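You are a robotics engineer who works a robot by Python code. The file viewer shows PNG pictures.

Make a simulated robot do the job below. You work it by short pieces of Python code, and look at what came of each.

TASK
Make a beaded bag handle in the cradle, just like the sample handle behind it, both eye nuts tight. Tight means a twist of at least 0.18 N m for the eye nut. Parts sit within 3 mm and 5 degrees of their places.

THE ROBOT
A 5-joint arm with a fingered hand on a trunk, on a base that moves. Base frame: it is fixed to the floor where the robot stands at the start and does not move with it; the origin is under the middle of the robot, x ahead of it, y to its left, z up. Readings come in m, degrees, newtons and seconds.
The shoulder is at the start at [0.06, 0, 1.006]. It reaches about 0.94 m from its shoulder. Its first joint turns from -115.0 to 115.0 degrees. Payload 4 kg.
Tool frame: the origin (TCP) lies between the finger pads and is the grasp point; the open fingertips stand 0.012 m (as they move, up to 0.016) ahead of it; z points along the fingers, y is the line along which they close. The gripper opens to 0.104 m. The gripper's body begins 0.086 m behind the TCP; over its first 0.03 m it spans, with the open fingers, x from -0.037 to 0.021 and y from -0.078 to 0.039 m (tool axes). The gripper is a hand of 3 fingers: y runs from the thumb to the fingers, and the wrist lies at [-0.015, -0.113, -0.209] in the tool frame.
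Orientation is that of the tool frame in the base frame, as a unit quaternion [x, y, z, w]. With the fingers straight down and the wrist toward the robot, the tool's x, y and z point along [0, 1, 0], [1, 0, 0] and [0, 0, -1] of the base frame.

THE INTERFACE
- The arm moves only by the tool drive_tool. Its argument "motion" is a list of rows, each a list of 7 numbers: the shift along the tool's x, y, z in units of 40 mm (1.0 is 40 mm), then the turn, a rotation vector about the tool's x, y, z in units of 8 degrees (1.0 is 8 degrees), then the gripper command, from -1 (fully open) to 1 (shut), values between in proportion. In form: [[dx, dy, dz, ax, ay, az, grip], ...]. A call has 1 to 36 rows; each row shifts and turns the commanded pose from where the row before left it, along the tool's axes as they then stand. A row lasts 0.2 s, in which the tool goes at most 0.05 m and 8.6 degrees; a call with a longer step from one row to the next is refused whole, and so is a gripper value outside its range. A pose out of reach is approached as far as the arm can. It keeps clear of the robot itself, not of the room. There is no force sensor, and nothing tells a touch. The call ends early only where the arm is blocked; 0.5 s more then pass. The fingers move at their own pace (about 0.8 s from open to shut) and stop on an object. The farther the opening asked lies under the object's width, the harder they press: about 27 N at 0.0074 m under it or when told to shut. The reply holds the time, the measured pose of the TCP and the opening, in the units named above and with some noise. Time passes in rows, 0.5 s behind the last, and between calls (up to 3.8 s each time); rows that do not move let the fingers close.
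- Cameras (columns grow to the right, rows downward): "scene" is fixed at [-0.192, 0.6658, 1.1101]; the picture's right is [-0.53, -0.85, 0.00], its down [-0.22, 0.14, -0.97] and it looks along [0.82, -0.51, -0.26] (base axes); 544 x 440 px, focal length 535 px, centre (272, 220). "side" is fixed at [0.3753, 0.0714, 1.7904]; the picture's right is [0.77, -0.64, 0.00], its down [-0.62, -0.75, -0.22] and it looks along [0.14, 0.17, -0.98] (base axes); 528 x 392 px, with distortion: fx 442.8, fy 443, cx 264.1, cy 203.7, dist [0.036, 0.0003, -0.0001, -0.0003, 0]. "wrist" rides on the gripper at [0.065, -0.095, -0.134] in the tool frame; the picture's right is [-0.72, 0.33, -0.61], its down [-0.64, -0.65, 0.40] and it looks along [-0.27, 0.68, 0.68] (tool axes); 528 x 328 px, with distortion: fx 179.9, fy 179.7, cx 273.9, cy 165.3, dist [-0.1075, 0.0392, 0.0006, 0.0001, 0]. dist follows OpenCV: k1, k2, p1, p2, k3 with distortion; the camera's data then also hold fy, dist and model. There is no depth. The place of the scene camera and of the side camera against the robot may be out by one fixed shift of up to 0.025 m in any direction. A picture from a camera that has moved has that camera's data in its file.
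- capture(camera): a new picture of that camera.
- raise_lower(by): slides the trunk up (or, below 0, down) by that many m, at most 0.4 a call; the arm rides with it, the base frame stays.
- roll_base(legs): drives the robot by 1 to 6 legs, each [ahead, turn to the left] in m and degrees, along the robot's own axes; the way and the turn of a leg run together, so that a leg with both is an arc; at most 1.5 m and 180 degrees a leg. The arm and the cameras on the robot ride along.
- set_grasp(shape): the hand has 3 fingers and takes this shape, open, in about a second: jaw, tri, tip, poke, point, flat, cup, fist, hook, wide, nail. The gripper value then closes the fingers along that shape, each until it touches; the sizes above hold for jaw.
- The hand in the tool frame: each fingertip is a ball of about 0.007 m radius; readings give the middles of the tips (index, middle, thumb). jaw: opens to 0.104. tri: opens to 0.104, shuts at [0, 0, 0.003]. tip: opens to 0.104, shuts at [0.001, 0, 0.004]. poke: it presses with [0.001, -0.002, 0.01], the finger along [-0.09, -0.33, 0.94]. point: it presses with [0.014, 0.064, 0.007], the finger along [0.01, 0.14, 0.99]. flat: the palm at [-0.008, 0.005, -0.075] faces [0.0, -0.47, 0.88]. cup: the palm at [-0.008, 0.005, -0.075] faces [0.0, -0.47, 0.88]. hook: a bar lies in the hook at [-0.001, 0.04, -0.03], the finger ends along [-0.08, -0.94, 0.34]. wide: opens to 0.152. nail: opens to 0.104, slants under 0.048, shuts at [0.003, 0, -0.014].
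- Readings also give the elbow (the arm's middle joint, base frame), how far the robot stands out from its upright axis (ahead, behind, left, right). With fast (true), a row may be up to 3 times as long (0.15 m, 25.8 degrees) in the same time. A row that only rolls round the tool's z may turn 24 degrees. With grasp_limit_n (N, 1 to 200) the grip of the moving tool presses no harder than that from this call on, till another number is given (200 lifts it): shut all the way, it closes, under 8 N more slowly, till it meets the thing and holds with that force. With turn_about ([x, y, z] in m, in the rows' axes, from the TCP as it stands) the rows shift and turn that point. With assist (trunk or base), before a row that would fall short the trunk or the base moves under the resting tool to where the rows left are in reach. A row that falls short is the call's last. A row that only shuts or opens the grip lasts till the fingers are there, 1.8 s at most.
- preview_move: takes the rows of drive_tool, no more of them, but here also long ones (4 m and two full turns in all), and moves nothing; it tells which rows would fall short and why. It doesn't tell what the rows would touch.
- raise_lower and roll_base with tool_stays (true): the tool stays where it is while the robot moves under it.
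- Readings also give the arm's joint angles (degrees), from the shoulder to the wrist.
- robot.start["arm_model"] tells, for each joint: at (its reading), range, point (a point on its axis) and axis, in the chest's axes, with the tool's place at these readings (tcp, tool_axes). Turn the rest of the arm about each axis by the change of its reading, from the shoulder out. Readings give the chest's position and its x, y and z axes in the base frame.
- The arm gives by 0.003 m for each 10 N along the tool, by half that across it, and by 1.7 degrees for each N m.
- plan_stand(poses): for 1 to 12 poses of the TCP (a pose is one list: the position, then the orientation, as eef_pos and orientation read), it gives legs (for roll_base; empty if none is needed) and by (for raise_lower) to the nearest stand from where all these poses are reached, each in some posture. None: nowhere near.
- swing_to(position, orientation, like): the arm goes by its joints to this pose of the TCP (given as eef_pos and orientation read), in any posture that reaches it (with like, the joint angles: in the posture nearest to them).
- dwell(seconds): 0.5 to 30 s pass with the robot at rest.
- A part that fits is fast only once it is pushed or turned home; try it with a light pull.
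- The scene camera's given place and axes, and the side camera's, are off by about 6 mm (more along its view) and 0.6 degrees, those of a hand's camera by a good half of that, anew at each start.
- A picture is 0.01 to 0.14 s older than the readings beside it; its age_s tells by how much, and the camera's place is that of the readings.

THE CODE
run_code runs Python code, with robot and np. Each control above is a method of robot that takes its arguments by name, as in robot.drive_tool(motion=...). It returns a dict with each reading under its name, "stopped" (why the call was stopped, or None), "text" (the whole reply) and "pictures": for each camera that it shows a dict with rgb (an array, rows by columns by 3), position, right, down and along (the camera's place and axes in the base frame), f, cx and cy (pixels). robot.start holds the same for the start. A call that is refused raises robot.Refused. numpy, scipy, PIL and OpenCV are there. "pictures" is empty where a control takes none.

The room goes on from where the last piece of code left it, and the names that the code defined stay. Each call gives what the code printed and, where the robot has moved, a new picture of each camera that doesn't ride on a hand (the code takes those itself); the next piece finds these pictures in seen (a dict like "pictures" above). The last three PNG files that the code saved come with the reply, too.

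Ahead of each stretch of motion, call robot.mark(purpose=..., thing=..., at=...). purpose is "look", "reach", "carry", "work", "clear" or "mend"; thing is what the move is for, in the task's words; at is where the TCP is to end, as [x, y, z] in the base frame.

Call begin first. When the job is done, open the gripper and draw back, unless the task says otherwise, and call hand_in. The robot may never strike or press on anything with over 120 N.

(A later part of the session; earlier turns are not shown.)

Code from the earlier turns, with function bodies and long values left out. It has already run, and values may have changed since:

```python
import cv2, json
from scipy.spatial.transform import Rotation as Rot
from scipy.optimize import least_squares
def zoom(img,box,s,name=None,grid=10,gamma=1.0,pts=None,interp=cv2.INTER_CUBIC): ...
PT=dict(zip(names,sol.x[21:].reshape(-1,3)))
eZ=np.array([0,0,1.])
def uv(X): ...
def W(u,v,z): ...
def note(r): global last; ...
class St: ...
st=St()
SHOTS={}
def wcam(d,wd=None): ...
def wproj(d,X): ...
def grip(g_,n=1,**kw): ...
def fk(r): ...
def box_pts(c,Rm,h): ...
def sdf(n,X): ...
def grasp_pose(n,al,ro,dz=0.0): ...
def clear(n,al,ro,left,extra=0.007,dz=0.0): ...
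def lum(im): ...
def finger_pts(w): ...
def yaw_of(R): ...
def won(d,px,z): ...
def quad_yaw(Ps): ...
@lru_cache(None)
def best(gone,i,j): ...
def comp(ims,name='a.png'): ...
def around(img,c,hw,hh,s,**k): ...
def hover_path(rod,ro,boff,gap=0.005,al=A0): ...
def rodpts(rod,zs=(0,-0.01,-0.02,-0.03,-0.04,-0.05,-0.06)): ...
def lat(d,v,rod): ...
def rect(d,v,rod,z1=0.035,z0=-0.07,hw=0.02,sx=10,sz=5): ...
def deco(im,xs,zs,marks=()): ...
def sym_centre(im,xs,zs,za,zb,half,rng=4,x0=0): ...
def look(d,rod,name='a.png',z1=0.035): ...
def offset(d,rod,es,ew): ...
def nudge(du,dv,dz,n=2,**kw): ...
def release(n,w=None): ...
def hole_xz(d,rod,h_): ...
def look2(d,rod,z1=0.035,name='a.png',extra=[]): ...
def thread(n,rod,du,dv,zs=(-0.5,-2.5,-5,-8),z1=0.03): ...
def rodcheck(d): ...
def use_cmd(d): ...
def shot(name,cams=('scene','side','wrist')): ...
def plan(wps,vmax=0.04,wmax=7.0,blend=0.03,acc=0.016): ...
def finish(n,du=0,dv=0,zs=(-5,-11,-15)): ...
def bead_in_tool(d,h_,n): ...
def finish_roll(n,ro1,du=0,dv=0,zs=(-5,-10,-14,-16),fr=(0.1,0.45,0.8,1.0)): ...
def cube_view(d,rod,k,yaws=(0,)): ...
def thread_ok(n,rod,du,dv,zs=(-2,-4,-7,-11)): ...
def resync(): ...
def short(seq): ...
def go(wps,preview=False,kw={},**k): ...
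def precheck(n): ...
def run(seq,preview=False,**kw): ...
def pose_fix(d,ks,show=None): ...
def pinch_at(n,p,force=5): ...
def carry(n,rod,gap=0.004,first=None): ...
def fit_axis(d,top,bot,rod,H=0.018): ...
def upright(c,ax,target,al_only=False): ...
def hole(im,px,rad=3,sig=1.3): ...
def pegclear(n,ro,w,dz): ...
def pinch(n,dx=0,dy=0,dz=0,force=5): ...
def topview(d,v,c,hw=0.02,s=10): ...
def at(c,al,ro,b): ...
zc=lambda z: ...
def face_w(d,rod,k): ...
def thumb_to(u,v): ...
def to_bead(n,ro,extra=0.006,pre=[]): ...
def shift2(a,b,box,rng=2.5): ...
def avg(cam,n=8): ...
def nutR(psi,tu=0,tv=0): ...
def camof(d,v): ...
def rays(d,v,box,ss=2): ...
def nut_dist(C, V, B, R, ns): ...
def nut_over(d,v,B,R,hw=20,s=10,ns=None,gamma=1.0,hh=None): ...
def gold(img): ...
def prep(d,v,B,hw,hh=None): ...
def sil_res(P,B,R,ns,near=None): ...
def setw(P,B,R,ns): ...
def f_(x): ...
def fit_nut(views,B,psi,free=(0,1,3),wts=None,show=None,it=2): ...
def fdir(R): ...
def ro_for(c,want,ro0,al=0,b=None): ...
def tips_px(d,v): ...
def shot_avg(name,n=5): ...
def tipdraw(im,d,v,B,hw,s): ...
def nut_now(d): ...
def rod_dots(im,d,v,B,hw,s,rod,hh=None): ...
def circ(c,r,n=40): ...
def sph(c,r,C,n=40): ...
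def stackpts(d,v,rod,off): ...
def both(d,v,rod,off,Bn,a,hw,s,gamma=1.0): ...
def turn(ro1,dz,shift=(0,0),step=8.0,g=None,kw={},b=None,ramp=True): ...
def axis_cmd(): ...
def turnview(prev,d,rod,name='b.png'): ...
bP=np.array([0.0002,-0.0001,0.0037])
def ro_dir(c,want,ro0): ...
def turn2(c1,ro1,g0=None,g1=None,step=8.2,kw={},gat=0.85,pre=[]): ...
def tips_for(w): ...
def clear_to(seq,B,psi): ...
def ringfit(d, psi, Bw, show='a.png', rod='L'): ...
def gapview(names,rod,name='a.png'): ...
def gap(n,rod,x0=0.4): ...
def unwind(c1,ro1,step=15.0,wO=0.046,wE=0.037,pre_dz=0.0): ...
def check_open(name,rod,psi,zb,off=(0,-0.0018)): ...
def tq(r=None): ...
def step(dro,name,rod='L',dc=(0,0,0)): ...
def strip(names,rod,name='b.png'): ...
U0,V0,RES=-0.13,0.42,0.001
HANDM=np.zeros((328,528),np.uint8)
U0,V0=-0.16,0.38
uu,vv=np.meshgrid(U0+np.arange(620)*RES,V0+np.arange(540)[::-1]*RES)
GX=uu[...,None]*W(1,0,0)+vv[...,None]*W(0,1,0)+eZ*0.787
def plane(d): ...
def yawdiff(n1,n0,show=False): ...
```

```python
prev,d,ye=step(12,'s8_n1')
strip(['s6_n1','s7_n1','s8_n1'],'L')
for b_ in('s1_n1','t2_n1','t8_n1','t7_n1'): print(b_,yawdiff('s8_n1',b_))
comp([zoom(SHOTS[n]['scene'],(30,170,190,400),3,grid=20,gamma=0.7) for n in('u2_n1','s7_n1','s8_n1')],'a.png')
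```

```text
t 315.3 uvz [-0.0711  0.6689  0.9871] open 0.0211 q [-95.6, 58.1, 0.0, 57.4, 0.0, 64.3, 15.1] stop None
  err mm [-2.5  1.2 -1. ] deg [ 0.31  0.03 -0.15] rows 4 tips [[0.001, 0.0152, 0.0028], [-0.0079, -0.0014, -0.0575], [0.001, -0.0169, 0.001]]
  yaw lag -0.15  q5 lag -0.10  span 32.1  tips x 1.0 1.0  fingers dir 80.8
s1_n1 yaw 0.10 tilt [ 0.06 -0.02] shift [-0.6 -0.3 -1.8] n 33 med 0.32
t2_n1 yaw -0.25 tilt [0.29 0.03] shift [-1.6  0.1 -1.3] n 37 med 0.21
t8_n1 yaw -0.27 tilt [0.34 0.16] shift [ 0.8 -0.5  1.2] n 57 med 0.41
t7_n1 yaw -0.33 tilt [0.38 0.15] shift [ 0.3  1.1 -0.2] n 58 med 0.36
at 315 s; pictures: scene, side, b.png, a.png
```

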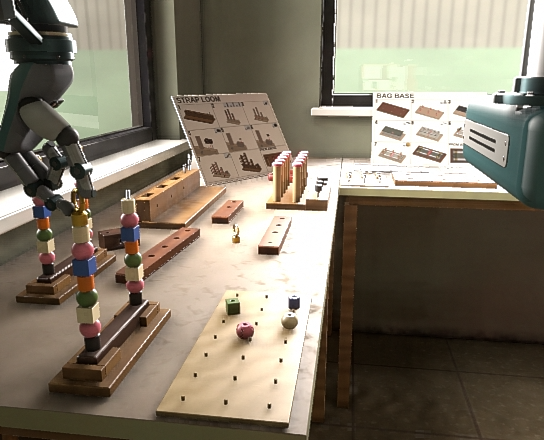

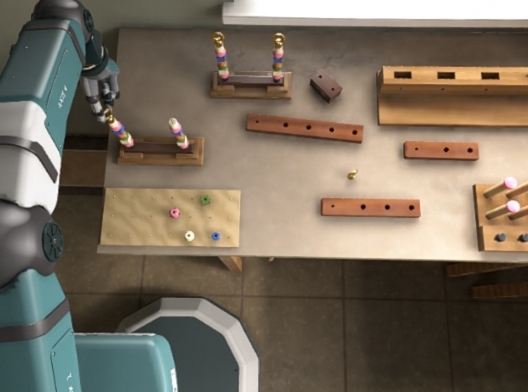

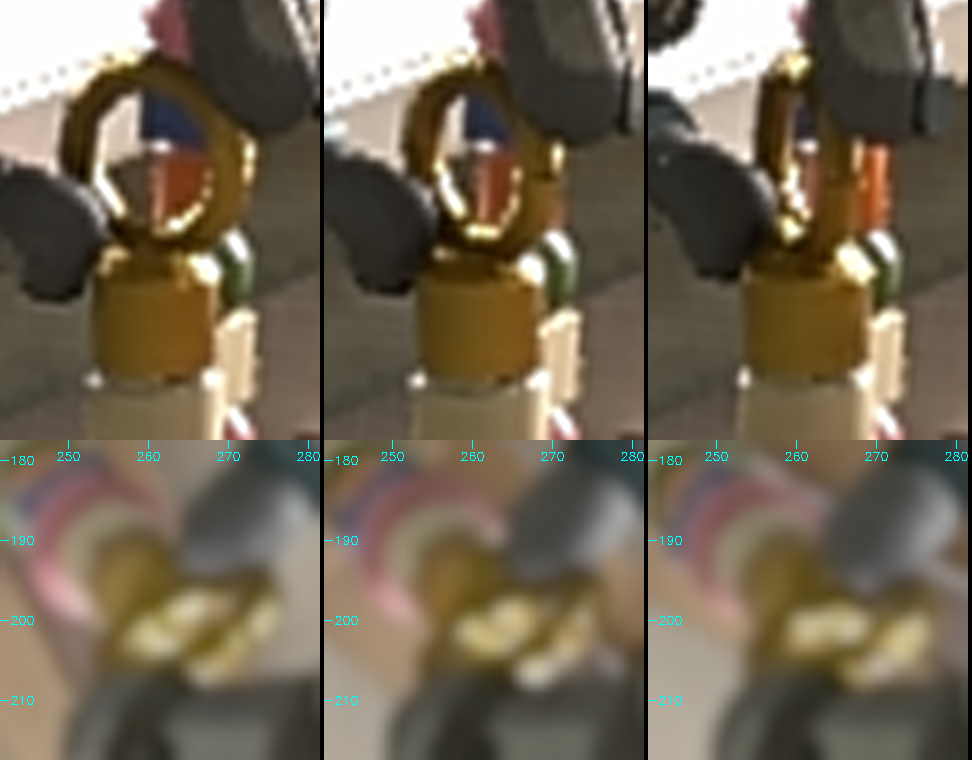

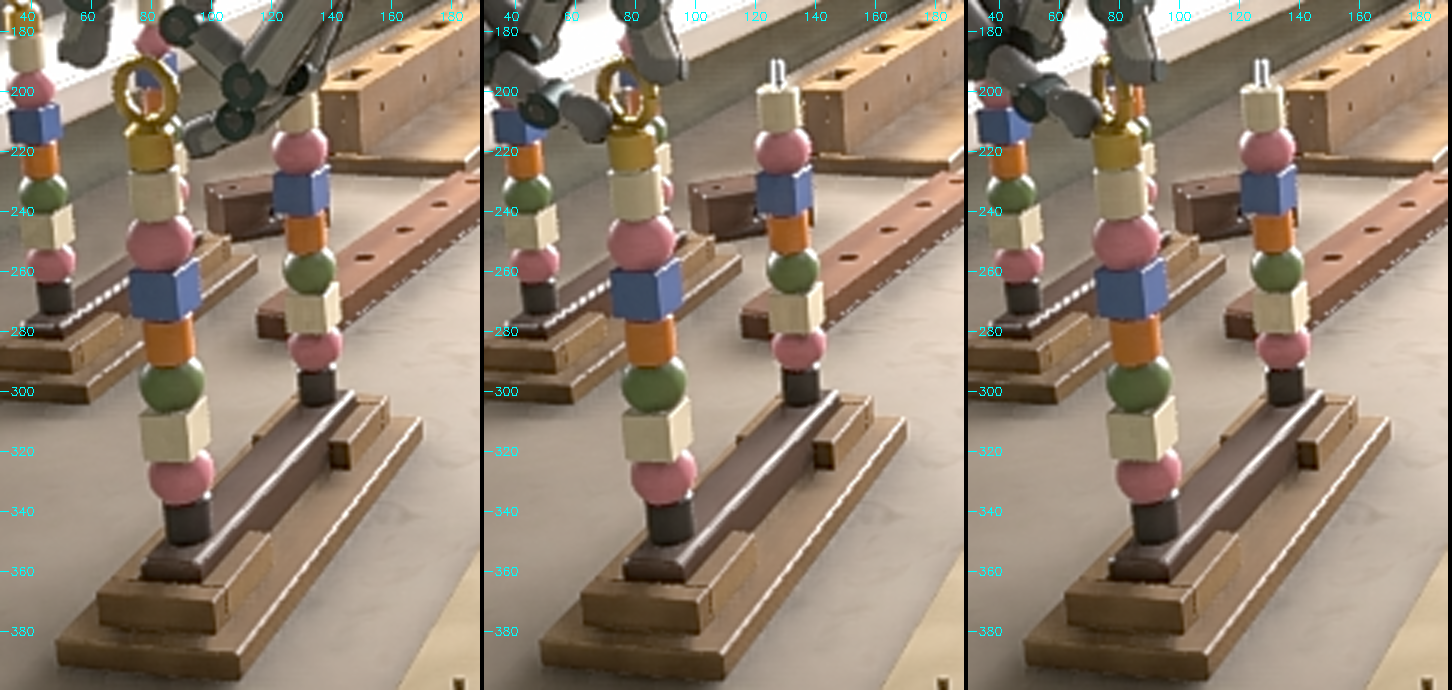

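```python
prev,d,ye=step(32,'s9_n1',dc=(0,0,-0.3))
strip(['s7_n1','s8_n1','s9_n1'],'L')
```

```text
t 317.0 uvz [-0.0682  0.6687  0.9868] open 0.022 q [-94.3, 54.1, 0.0, 65.0, 0.0, 60.8, 47.1] stop None
  err mm [-0.7  1.7 -1. ] deg [ 0.14  0.02 -0.04] rows 6 tips [[0.0002, 0.0148, 0.0031], [-0.0079, -0.0014, -0.0575], [-0.0002, -0.0168, 0.003]]
  yaw lag -0.04  q5 lag -0.10  span 31.6  tips x 0.2 -0.2  fingers dir 47.6
at 317 s; pictures: scene, side, b.png
```

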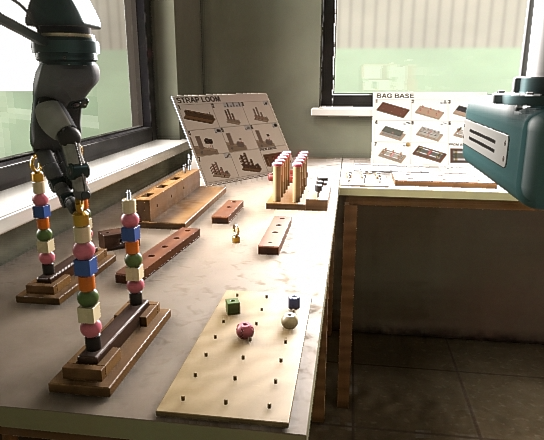

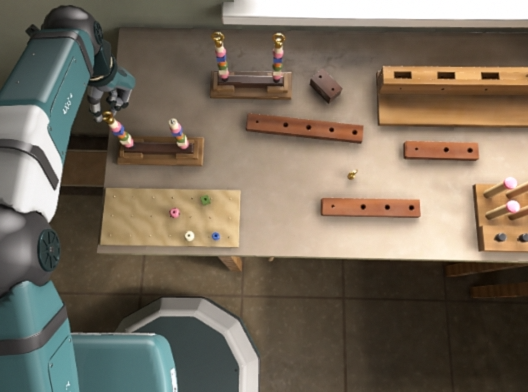

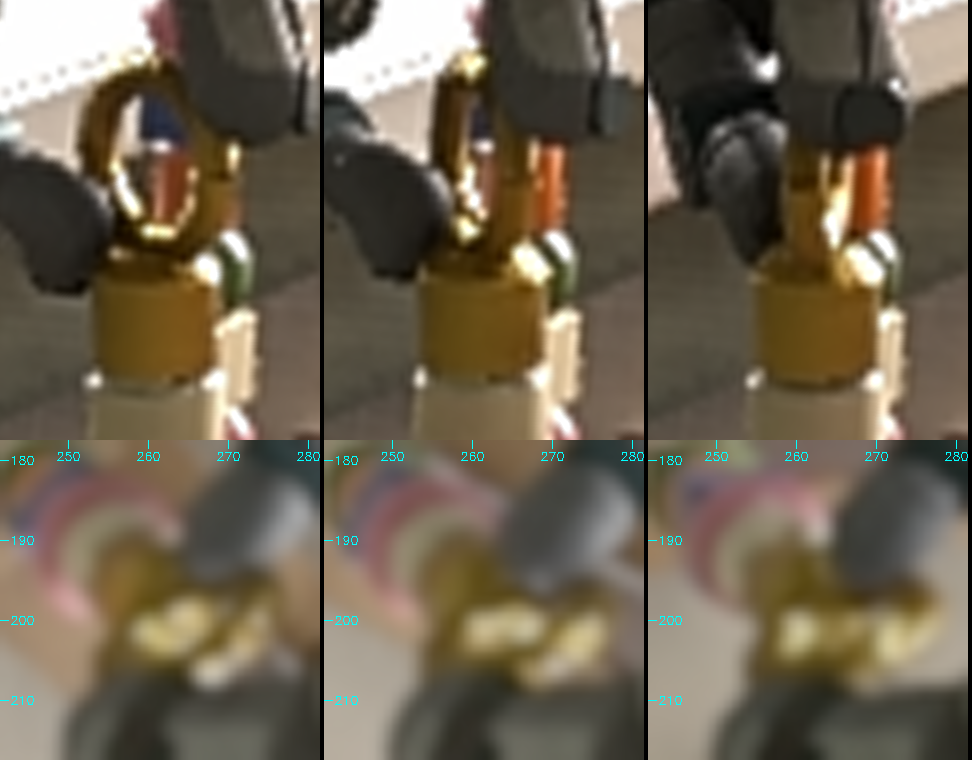

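```python
prev,d,ye=step(26,'s10_n1')
strip(['s8_n1','s9_n1','s10_n1'],'L')
```

```text
t 318.4 uvz [-0.0682  0.6678  0.9866] open 0.0211 q [-94.1, 50.9, 0.0, 71.0, 0.0, 57.9, 73.0] stop None
  err mm [-1.2  1.7 -1.2] deg [-0.   -0.04 -0.08] rows 5 tips [[0.0002, 0.0148, 0.0031], [-0.0079, -0.0014, -0.0575], [-0.0002, -0.0168, 0.003]]
  yaw lag -0.08  q5 lag -0.00  span 31.6  tips x 0.2 -0.2  fingers dir 21.3
at 318 s; pictures: scene, side, b.png
```

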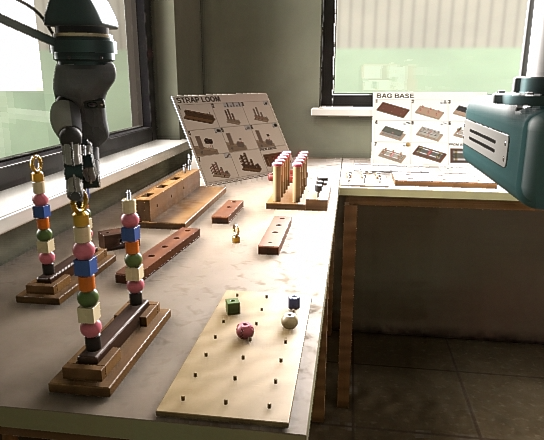

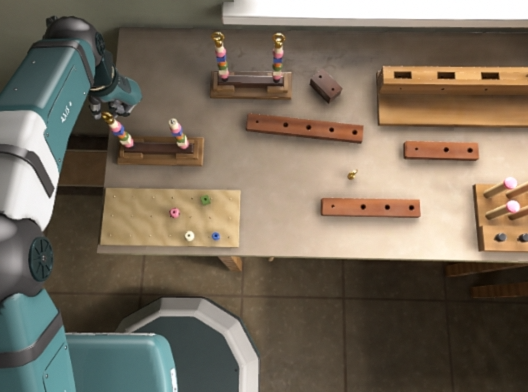

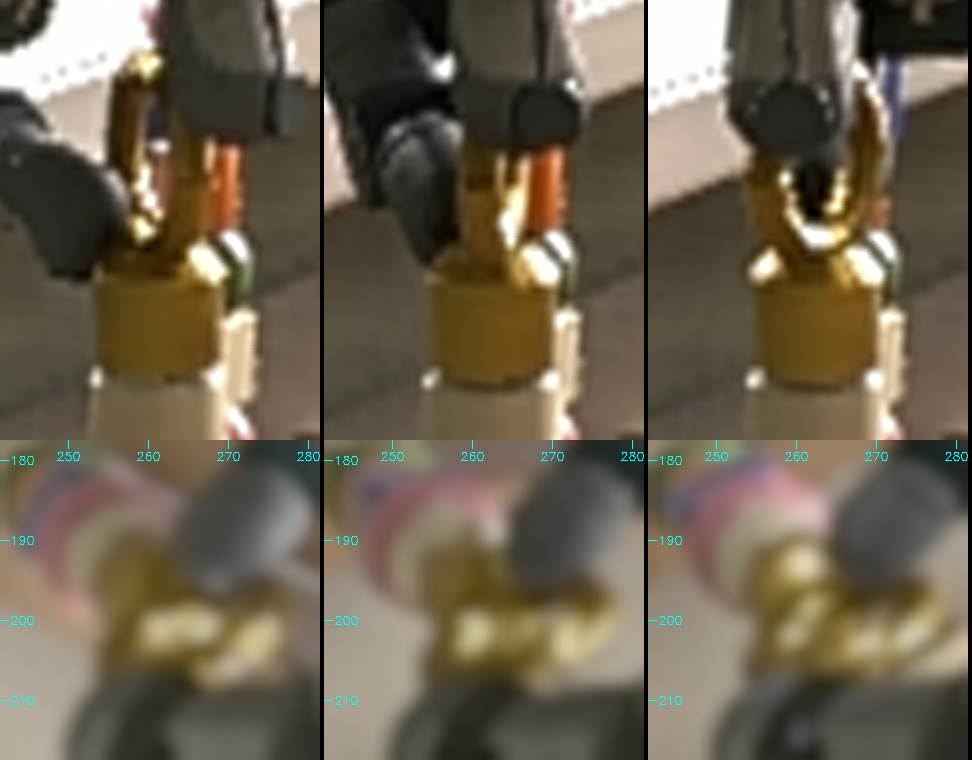

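```python
prev,d,ye=step(32,'s11_n1')
strip(['s9_n1','s10_n1','s11_n1'],'L')
```

```text
t 320.0 uvz [-0.0667  0.6659  0.987 ] open 0.0209 q [-94.8, 47.5, 0.0, 77.5, 0.0, 54.9, 104.9] stop None
  err mm [ 0.3  1.1 -0.8] deg [ 0.08 -0.03  0.02] rows 6 tips [[0.0002, 0.0148, 0.0031], [-0.0079, -0.0014, -0.0575], [-0.0002, -0.0168, 0.003]]
  yaw lag 0.02  q5 lag 0.10  span 31.6  tips x 0.2 -0.2  fingers dir -9.9
at 320 s; pictures: scene, side, b.png
```

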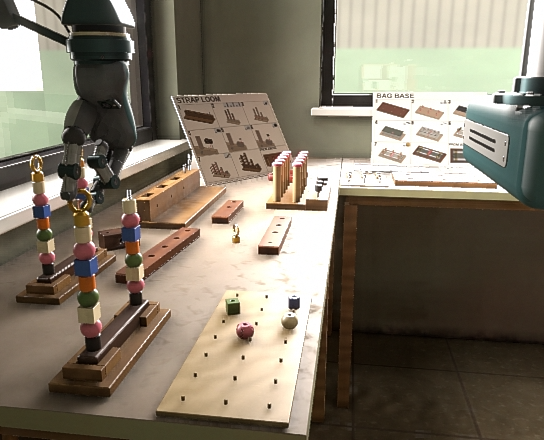

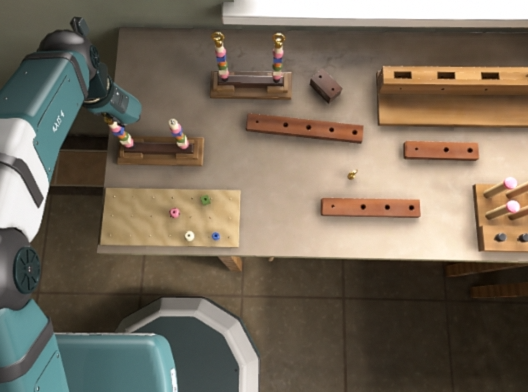

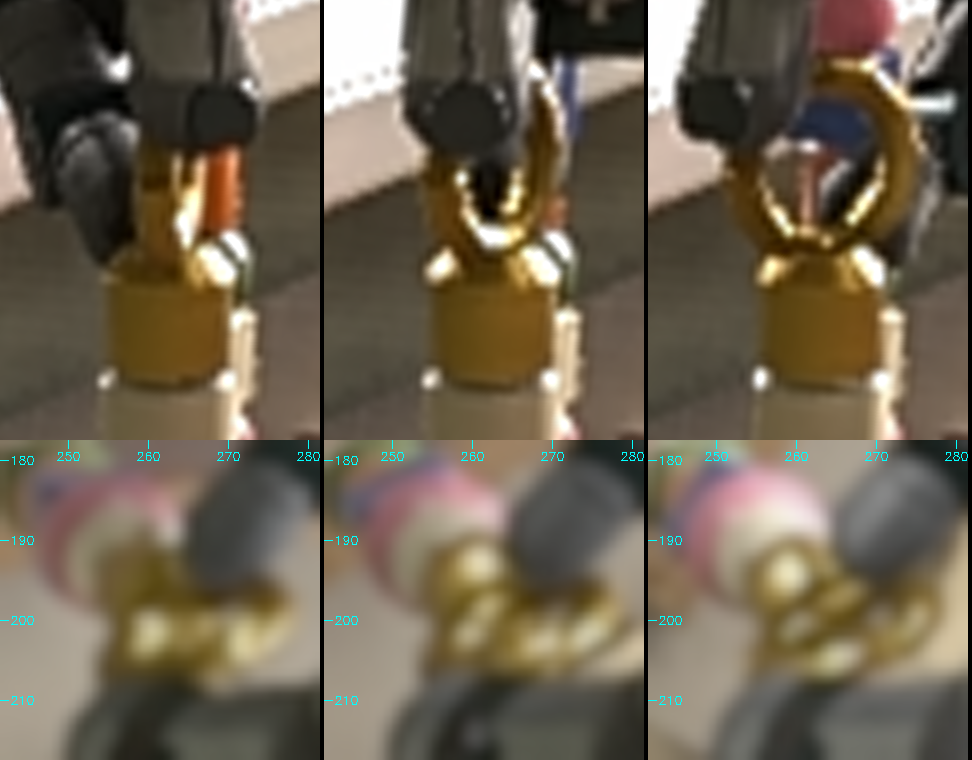

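```python
def edges(n,rod):
    d=SHOTS[n]; im,xs,zs=rect(d,'scene',rod,z1=0.006,z0=-0.07,hw=0.014,sx=4,sz=10)
    # centre of the top bead
    row=im[(zs<-18)&(zs>-26)].mean((0,2)); gr=np.gradient(row); xl=xs[np.argmax(np.where(xs<-3,gr,-9))]; x0=xl+7.6
    m=(xs>x0-3.5)&(xs<x0+2.0); P=im[:,m].mean(1)
    def cross(f,lo,hi,a,b):
        A=np.median(f[(zs<a[0])&(zs>a[1])]);B=np.median(f[(zs<b[0])&(zs>b[1])]); k=(zs<hi)&(zs>lo)
        return lo+np.clip((f[k]-A)/(B-A),-0.3,1.3).sum()*0.1
    e1=cross(P[:,2],-16,-8,(-4,-8),(-16,-22))                 # blue channel: brass -> cream
    e2=cross(P[:,0]-P[:,1],-35,-27,(-20,-26),(-34,-38))       # cream -> pink
    e3=cross(P[:,2]-P[:,0],-53,-44,(-38,-44),(-54,-60))       # pink -> blue
    return np.round([x0,e1,e2,e3,e1-e2,e1-e3],2),P,zs
names=['t3_n1','t7_n1','t9_n1','t10_n1','u1_n1','s1_n1','s2_n1','u2_n1','s4_n1','s5_n1','s6_n1','s7_n1','s8_n1','s9_n1','s10_n1','s11_n1']
for n in names: print(n,edges(n,'L')[0])
ims=[zoom(SHOTS[n]['scene'],(68,208,94,246),8,grid=0,gamma=0.7,interp=cv2.INTER_NEAREST) for n in ['s2_n1','s5_n1','s6_n1','s7_n1','s8_n1','s9_n1','s10_n1','s11_n1']]
comp(ims,'a.png')
comp([np.vstack([zoom(SHOTS[n]['scene'],(115,285,165,330),5,grid=0,gamma=0.7),zoom(SHOTS[n]['scene'],(65,325,115,375),5,grid=0,gamma=0.7)]) for n in ['u2_n1','s5_n1','s6_n1','s7_n1','s8_n1','s11_n1']],'b.png')
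```

```text
t3_n1 [ -1.03  -9.48 -31.88 -49.35  22.4   39.87]
t7_n1 [ -0.78 -12.48 -32.27 -49.56  19.8   37.08]
t9_n1 [ -0.78 -11.63 -32.24 -49.24  20.61  37.61]
t10_n1 [ -1.78 -12.86 -32.63 -49.46  19.76  36.6 ]
u1_n1 [ -1.53 -13.07 -32.35 -49.38  19.27  36.3 ]
s1_n1 [-3.000e-02 -1.164e+01 -3.137e+01 -4.847e+01  1.973e+01  3.683e+01]
s2_n1 [ -1.03 -13.83 -32.7  -49.54  18.87  35.71]
u2_n1 [ -0.78 -13.73 -32.77 -49.59  19.04  35.85]
s4_n1 [ -1.53 -13.26 -32.15 -49.25  18.89  35.99]
s5_n1 [ -1.53 -13.93 -32.5  -49.53  18.57  35.59]
s6_n1 [ -1.78 -12.58 -32.02 -49.2   19.43  36.62]
s7_n1 [ -1.78 -12.8  -32.17 -49.35  19.37  36.55]
s8_n1 [ -1.53 -12.36 -31.95 -48.87  19.59  36.51]
s9_n1 [-3.000e-02 -1.352e+01 -3.210e+01 -4.922e+01  1.858e+01  3.570e+01]
s10_n1 [-3.000e-02 -1.354e+01 -3.210e+01 -4.921e+01  1.855e+01  3.566e+01]
s11_n1 [  0.47 -13.37 -31.77 -49.17  18.39  35.79]
at 320 s; pictures: a.png, b.png
```

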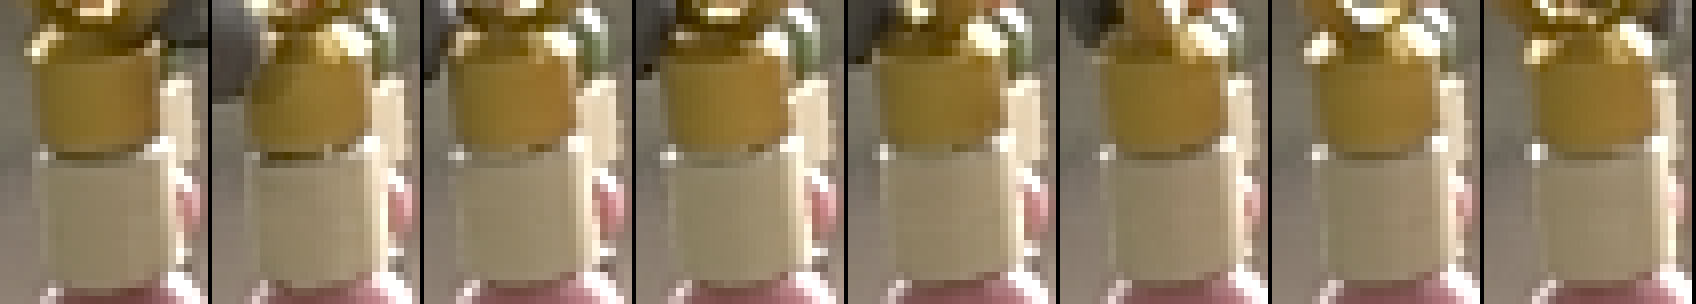

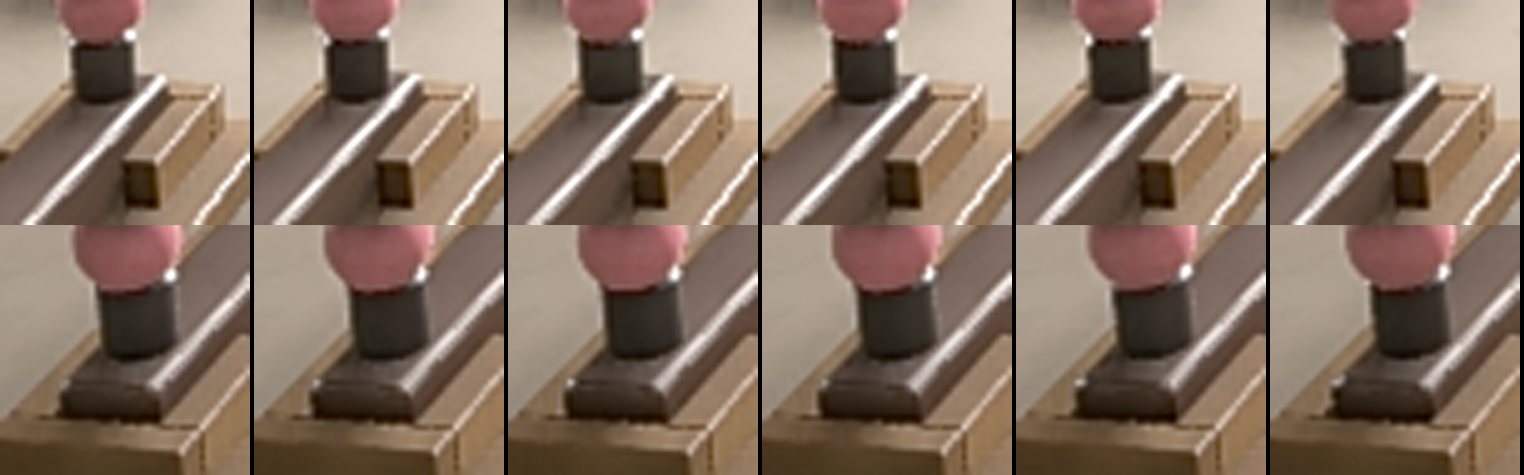

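```python
prev,d,ye=step(32,'s12_n1',dc=(0,0.3,-0.2))
if ye<0.2 and np.ptp(np.array(last['fingertips'])[[0,2],1])<0.0335:
    prev,d,ye=step(32,'s13_n1',dc=(0,0.3,0))
strip(list(SHOTS)[-3:],'L')
```

```text
t 321.7 uvz [-0.0691  0.6642  0.9883] open 0.0197 q [-96.5, 45.3, 0.0, 81.6, 0.0, 53.0, 137.0] stop None
  err mm [-1.5  0.2  0.7] deg [0.04 0.07 0.02] rows 6 tips [[0.0, 0.0162, 0.0032], [-0.0079, -0.0014, -0.0575], [0.0013, -0.0156, 0.0013]]
  yaw lag 0.02  q5 lag -0.00  span 31.8  tips x 0.0 1.3  fingers dir -40.3
t 323.3 uvz [-0.0695  0.6654  0.9878] open 0.0217 q [-98.6, 45.4, 0.0, 81.3, 0.0, 53.6, 169.1] stop None
  err mm [-0.8  1.6  0.2] deg [-0.4  -0.    0.01] rows 6 tips [[0.0001, 0.0164, 0.0024], [-0.0079, -0.0014, -0.0575], [0.0013, -0.0156, 0.0013]]
  yaw lag 0.01  q5 lag -0.10  span 32.0  tips x 0.1 1.3  fingers dir -70.2
at 323 s; pictures: scene, side, b.png
```

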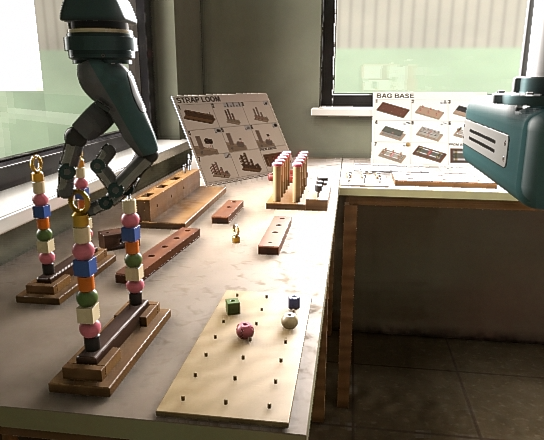

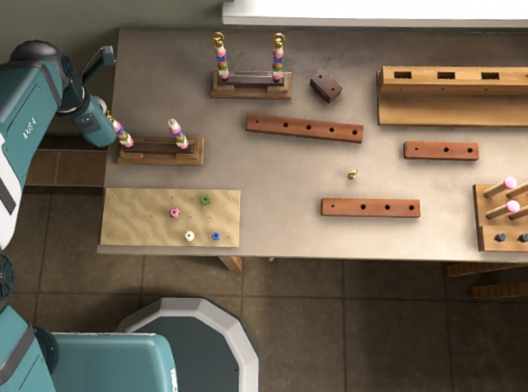

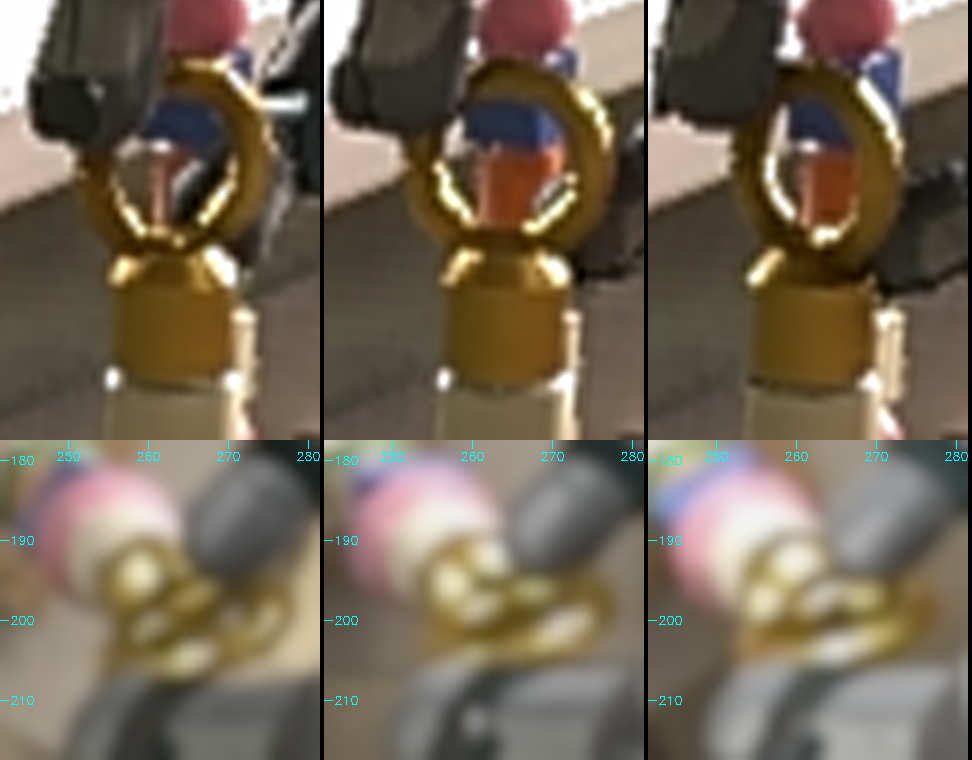

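```python
cL=PT['Lt']+W(-0.0005,-0.0020,0.0175)
ro_=ro_dir(cL,76+19,0); print(ro_)
robot.mark(purpose='work',thing='eye nut',at=list(map(float,at(cL,0,ro_,bP))))
r=unwind(cL,ro_)
d,Bf,psi=check_open('u3_n1','L',76,-0.0112)
print(edges('u3_n1','L')[0])
```

```text
1.5666377906449043
t 327.8 uvz [-0.0699  0.6697  0.9864] open 0.0383 q [-96.3, 59.7, 0.0, 54.5, 0.0, 65.9, 1.7] stop None
  err mm [-0.7  1.6 -1.2] deg [-0.13 -0.02 -0.07] rows 16 tips [[0.0003, 0.0264, 0.0033], [-0.0093, -0.0039, -0.0464], [-0.0002, -0.0258, 0.0025]]
nut [-0.0675  0.6655  0.9565] yaw,tilt [77.8  0.   0. ] mse 0.324
lead 17.2 ring centre in tool [-1.4  1.8  6.9] axis [  1.2  -2.3 -10.7] gap (np.float64(-13.45), np.float64(-31.35), np.float64(17.9))
[ -1.53 -13.65 -32.28 -49.33  18.64  35.69]
at 328 s; pictures: scene, side, a.png
```

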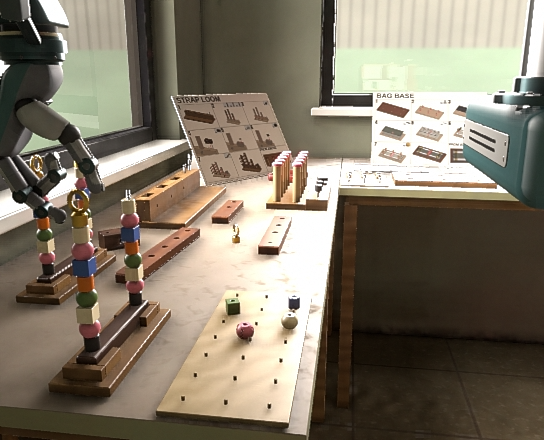

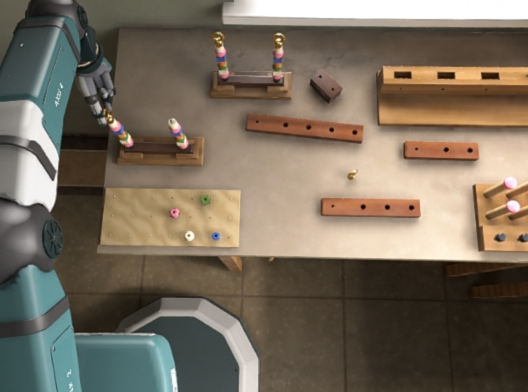

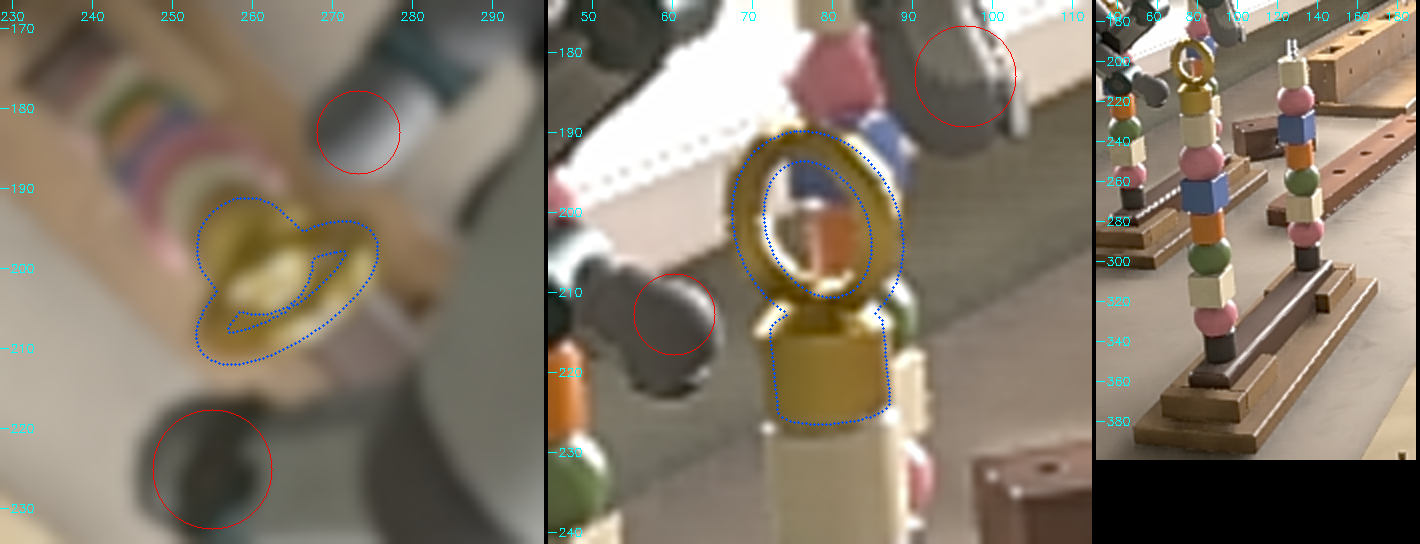

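```python
cL=PT['Lt']+W(-0.0001,-0.0022,0.0182)
r=run([(at(cL,0,st.ro,bP),0,st.ro,st.g)])
r=grip(1,grasp_limit_n=12); tq()
d=shot_avg('g3_n1')
prev,d,ye=step(36,'s14_n1')
strip(['u3_n1','g3_n1','s14_n1'],'L')
```

```text
t 328.3 uvz [-0.0693  0.6684  0.9867] open 0.0383 q [-96.2, 59.5, 0.0, 54.6, 0.0, 66.0, 1.7] stop None
  err mm [-0.5  0.4 -1.6] deg [-0.11 -0.05 -0.14] rows 1 tips [[0.0003, 0.0264, 0.0033], [-0.0093, -0.0039, -0.0464], [-0.0002, -0.0258, 0.0025]]
t 329.6 uvz [-0.0694  0.6688  0.9863] open 0.0216 q [-96.2, 59.6, 0.0, 54.5, 0.0, 65.9, 1.7] stop None
  err mm [-0.6  0.9 -2. ] tips [[0.0004, 0.0152, 0.0024], [-0.009, -0.0042, -0.0494], [0.0002, -0.0171, 0.0029]]
  yaw lag -0.14  q5 lag -0.13  span 32.3  tips x 0.4 0.2  fingers dir 95.0
t 331.4 uvz [-0.0685  0.6687  0.9882] open 0.0186 q [-94.5, 55.4, 0.0, 62.5, 0.0, 61.8, 37.3] stop None
  err mm [-1.1  1.2 -0.1] deg [ 0.44 -0.01  0.31] rows 7 tips [[0.0006, 0.0152, 0.0029], [-0.008, -0.0033, -0.059], [0.0011, -0.0145, 0.0043]]
  yaw lag 0.31  q5 lag 0.27  span 29.7  tips x 0.6 1.1  fingers dir 57.2
at 331 s; pictures: scene, side, b.png
```

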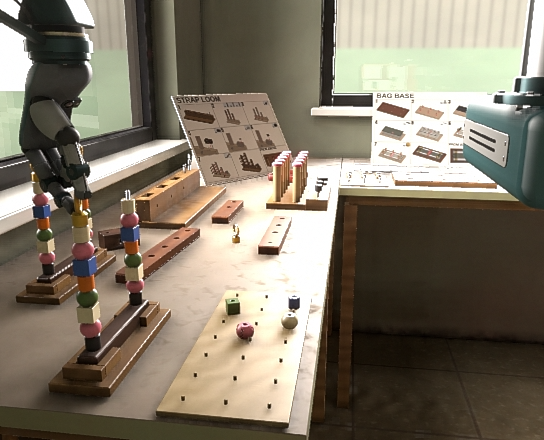

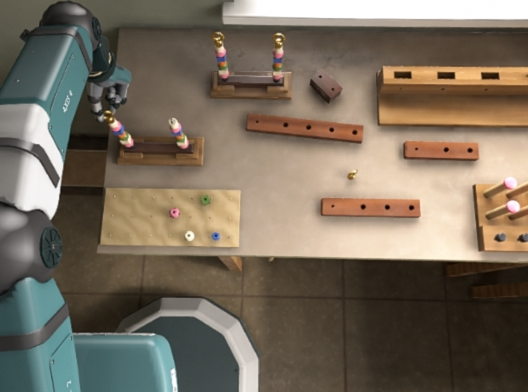

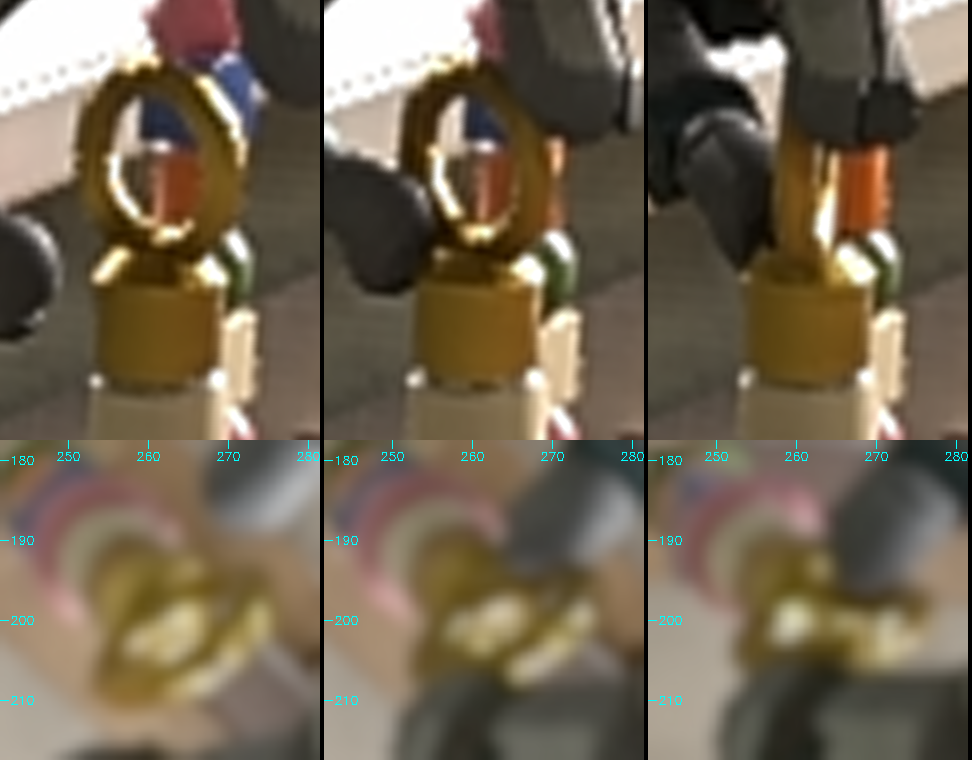

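```python
prev,d,ye=step(36,'s15_n1',dc=(0,0,-0.3))
strip(['g3_n1','s14_n1','s15_n1'],'L')
```

```text
t 333.1 uvz [-0.0668  0.6675  0.9873] open 0.0185 q [-94.0, 50.8, 0.0, 71.2, 0.0, 57.9, 73.6] stop None
  err mm [-0.3  1.3 -0.7] deg [0.05 0.02 0.24] rows 7 tips [[0.0006, 0.0152, 0.0029], [-0.008, -0.0033, -0.059], [0.0011, -0.0164, 0.0035]]
  yaw lag 0.24  q5 lag -0.03  span 31.6  tips x 0.6 1.1  fingers dir 20.7
at 333 s; pictures: scene, side, b.png
```

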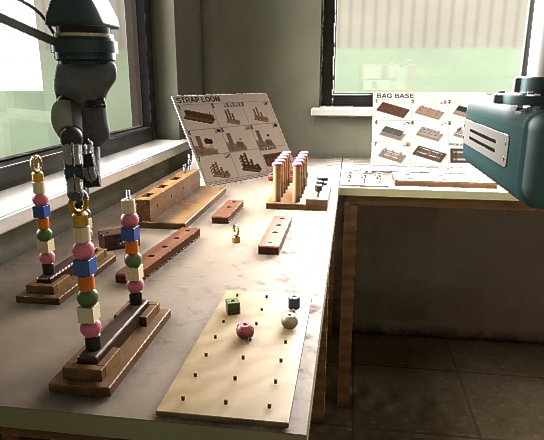

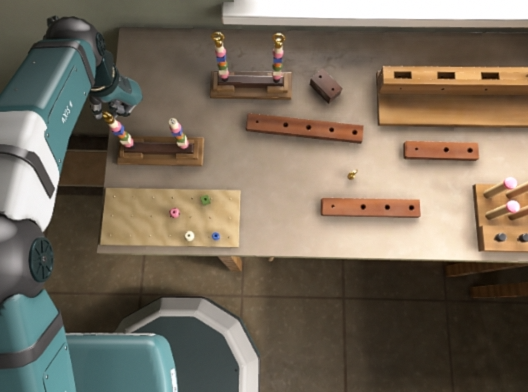

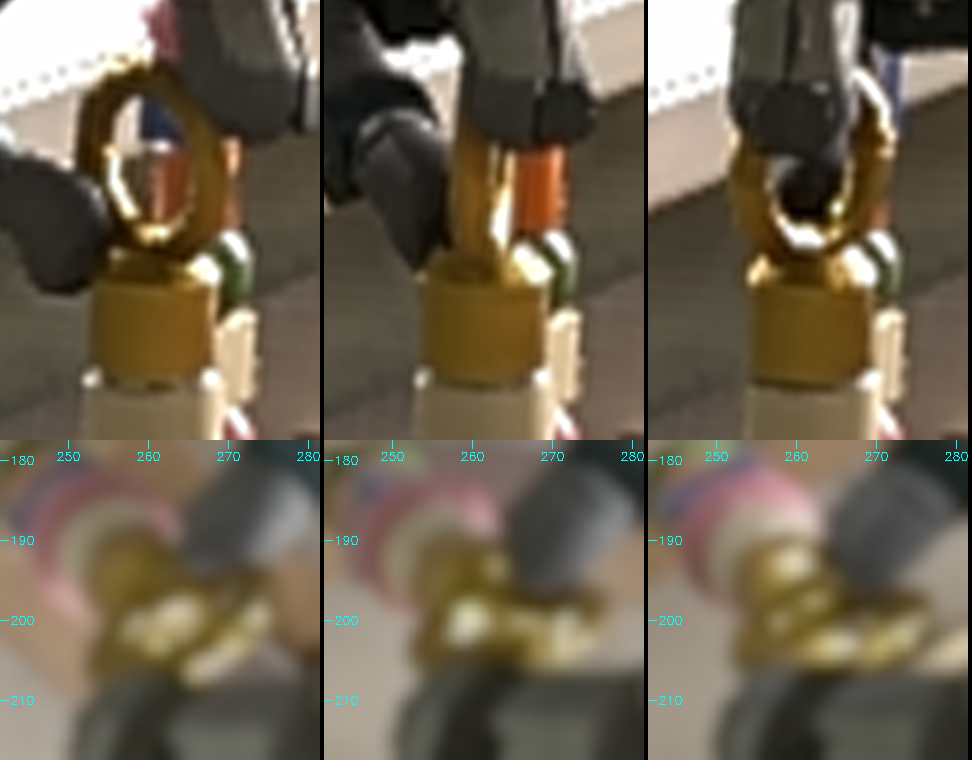

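```python
prev,d,ye=step(32,'s16_n1',dc=(0,0.2,-0.2))
strip(['s14_n1','s15_n1','s16_n1'],'L')
comp([np.vstack([zoom(SHOTS[n]['scene'],(115,285,165,330),5,grid=0,gamma=0.7),zoom(SHOTS[n]['scene'],(65,325,115,375),5,grid=0,gamma=0.7)]) for n in ['u3_n1','s14_n1','s15_n1','s16_n1']],'a.png')
```

```text
t 334.8 uvz [-0.0672  0.6654  0.9878] open 0.0184 q [-94.7, 47.4, 0.0, 77.6, 0.0, 55.0, 105.5] stop None
  err mm [-0.7  0.2 -0. ] deg [-0.02 -0.05 -0.01] rows 6 tips [[0.0006, 0.0152, 0.0029], [-0.008, -0.0033, -0.059], [0.0001, -0.0151, 0.0033]]
  yaw lag -0.01  q5 lag 0.07  span 30.3  tips x 0.6 0.1  fingers dir -10.5
at 335 s; pictures: scene, side, b.png, a.png
```

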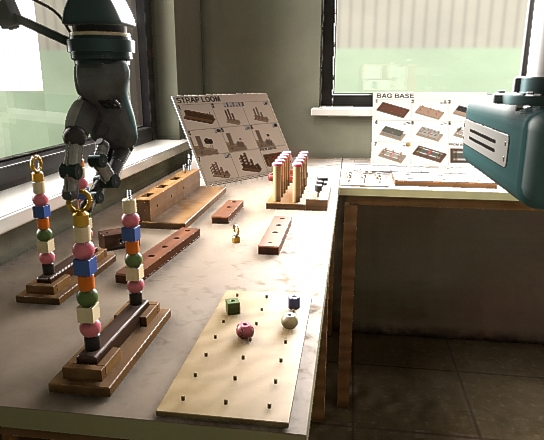

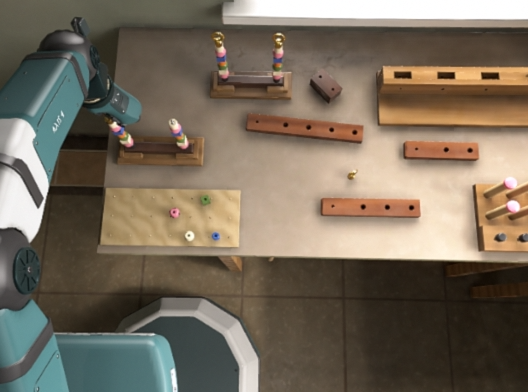

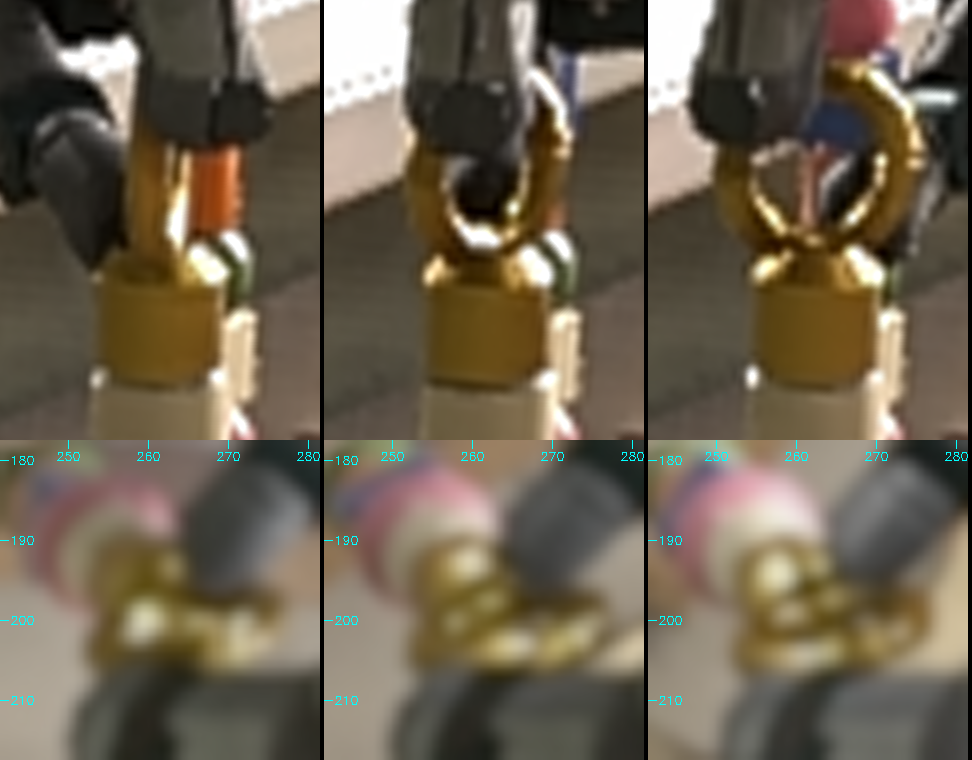

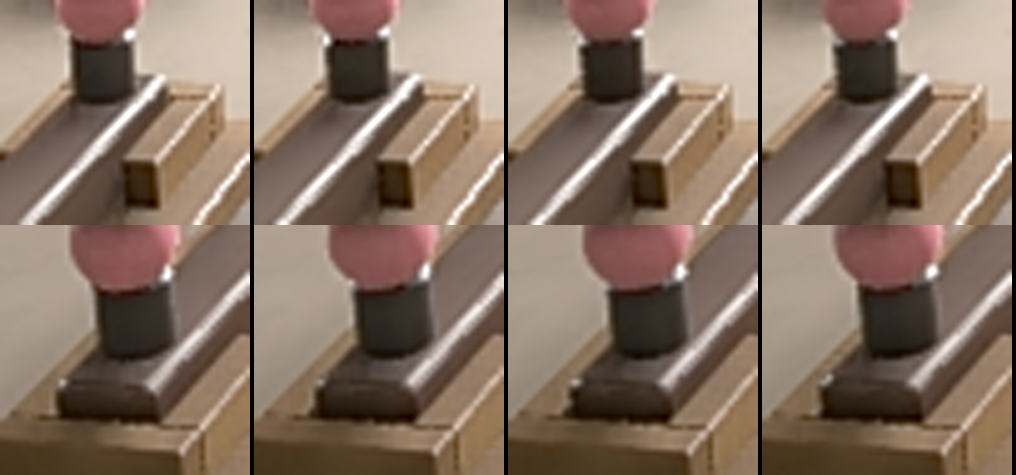

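```python
prev,d,ye=step(28,'s17_n1',dc=(0,0.2,0))
strip(['s15_n1','s16_n1','s17_n1'],'L')
def barview(ns,name='a.png'): comp([np.vstack([zoom(SHOTS[n]['scene'],(115,285,165,330),5,grid=0,gamma=0.7),zoom(SHOTS[n]['scene'],(65,325,115,375),5,grid=0,gamma=0.7)]) for n in ns],name)
barview(['u3_n1','s15_n1','s16_n1','s17_n1'])
```

```text
t 336.4 uvz [-0.0674  0.665   0.9876] open 0.0184 q [-96.2, 45.8, 0.0, 80.6, 0.0, 53.8, 133.7] stop None
  err mm [-0.4  0.6 -0.2] deg [-0.31  0.01 -0.18] rows 6 tips [[0.0006, 0.0152, 0.0029], [-0.008, -0.0033, -0.059], [-0.001, -0.0143, 0.002]]
  yaw lag -0.18  q5 lag -0.13  span 29.5  tips x 0.6 -1.0  fingers dir -37.1
at 336 s; pictures: scene, side, b.png, a.png
```

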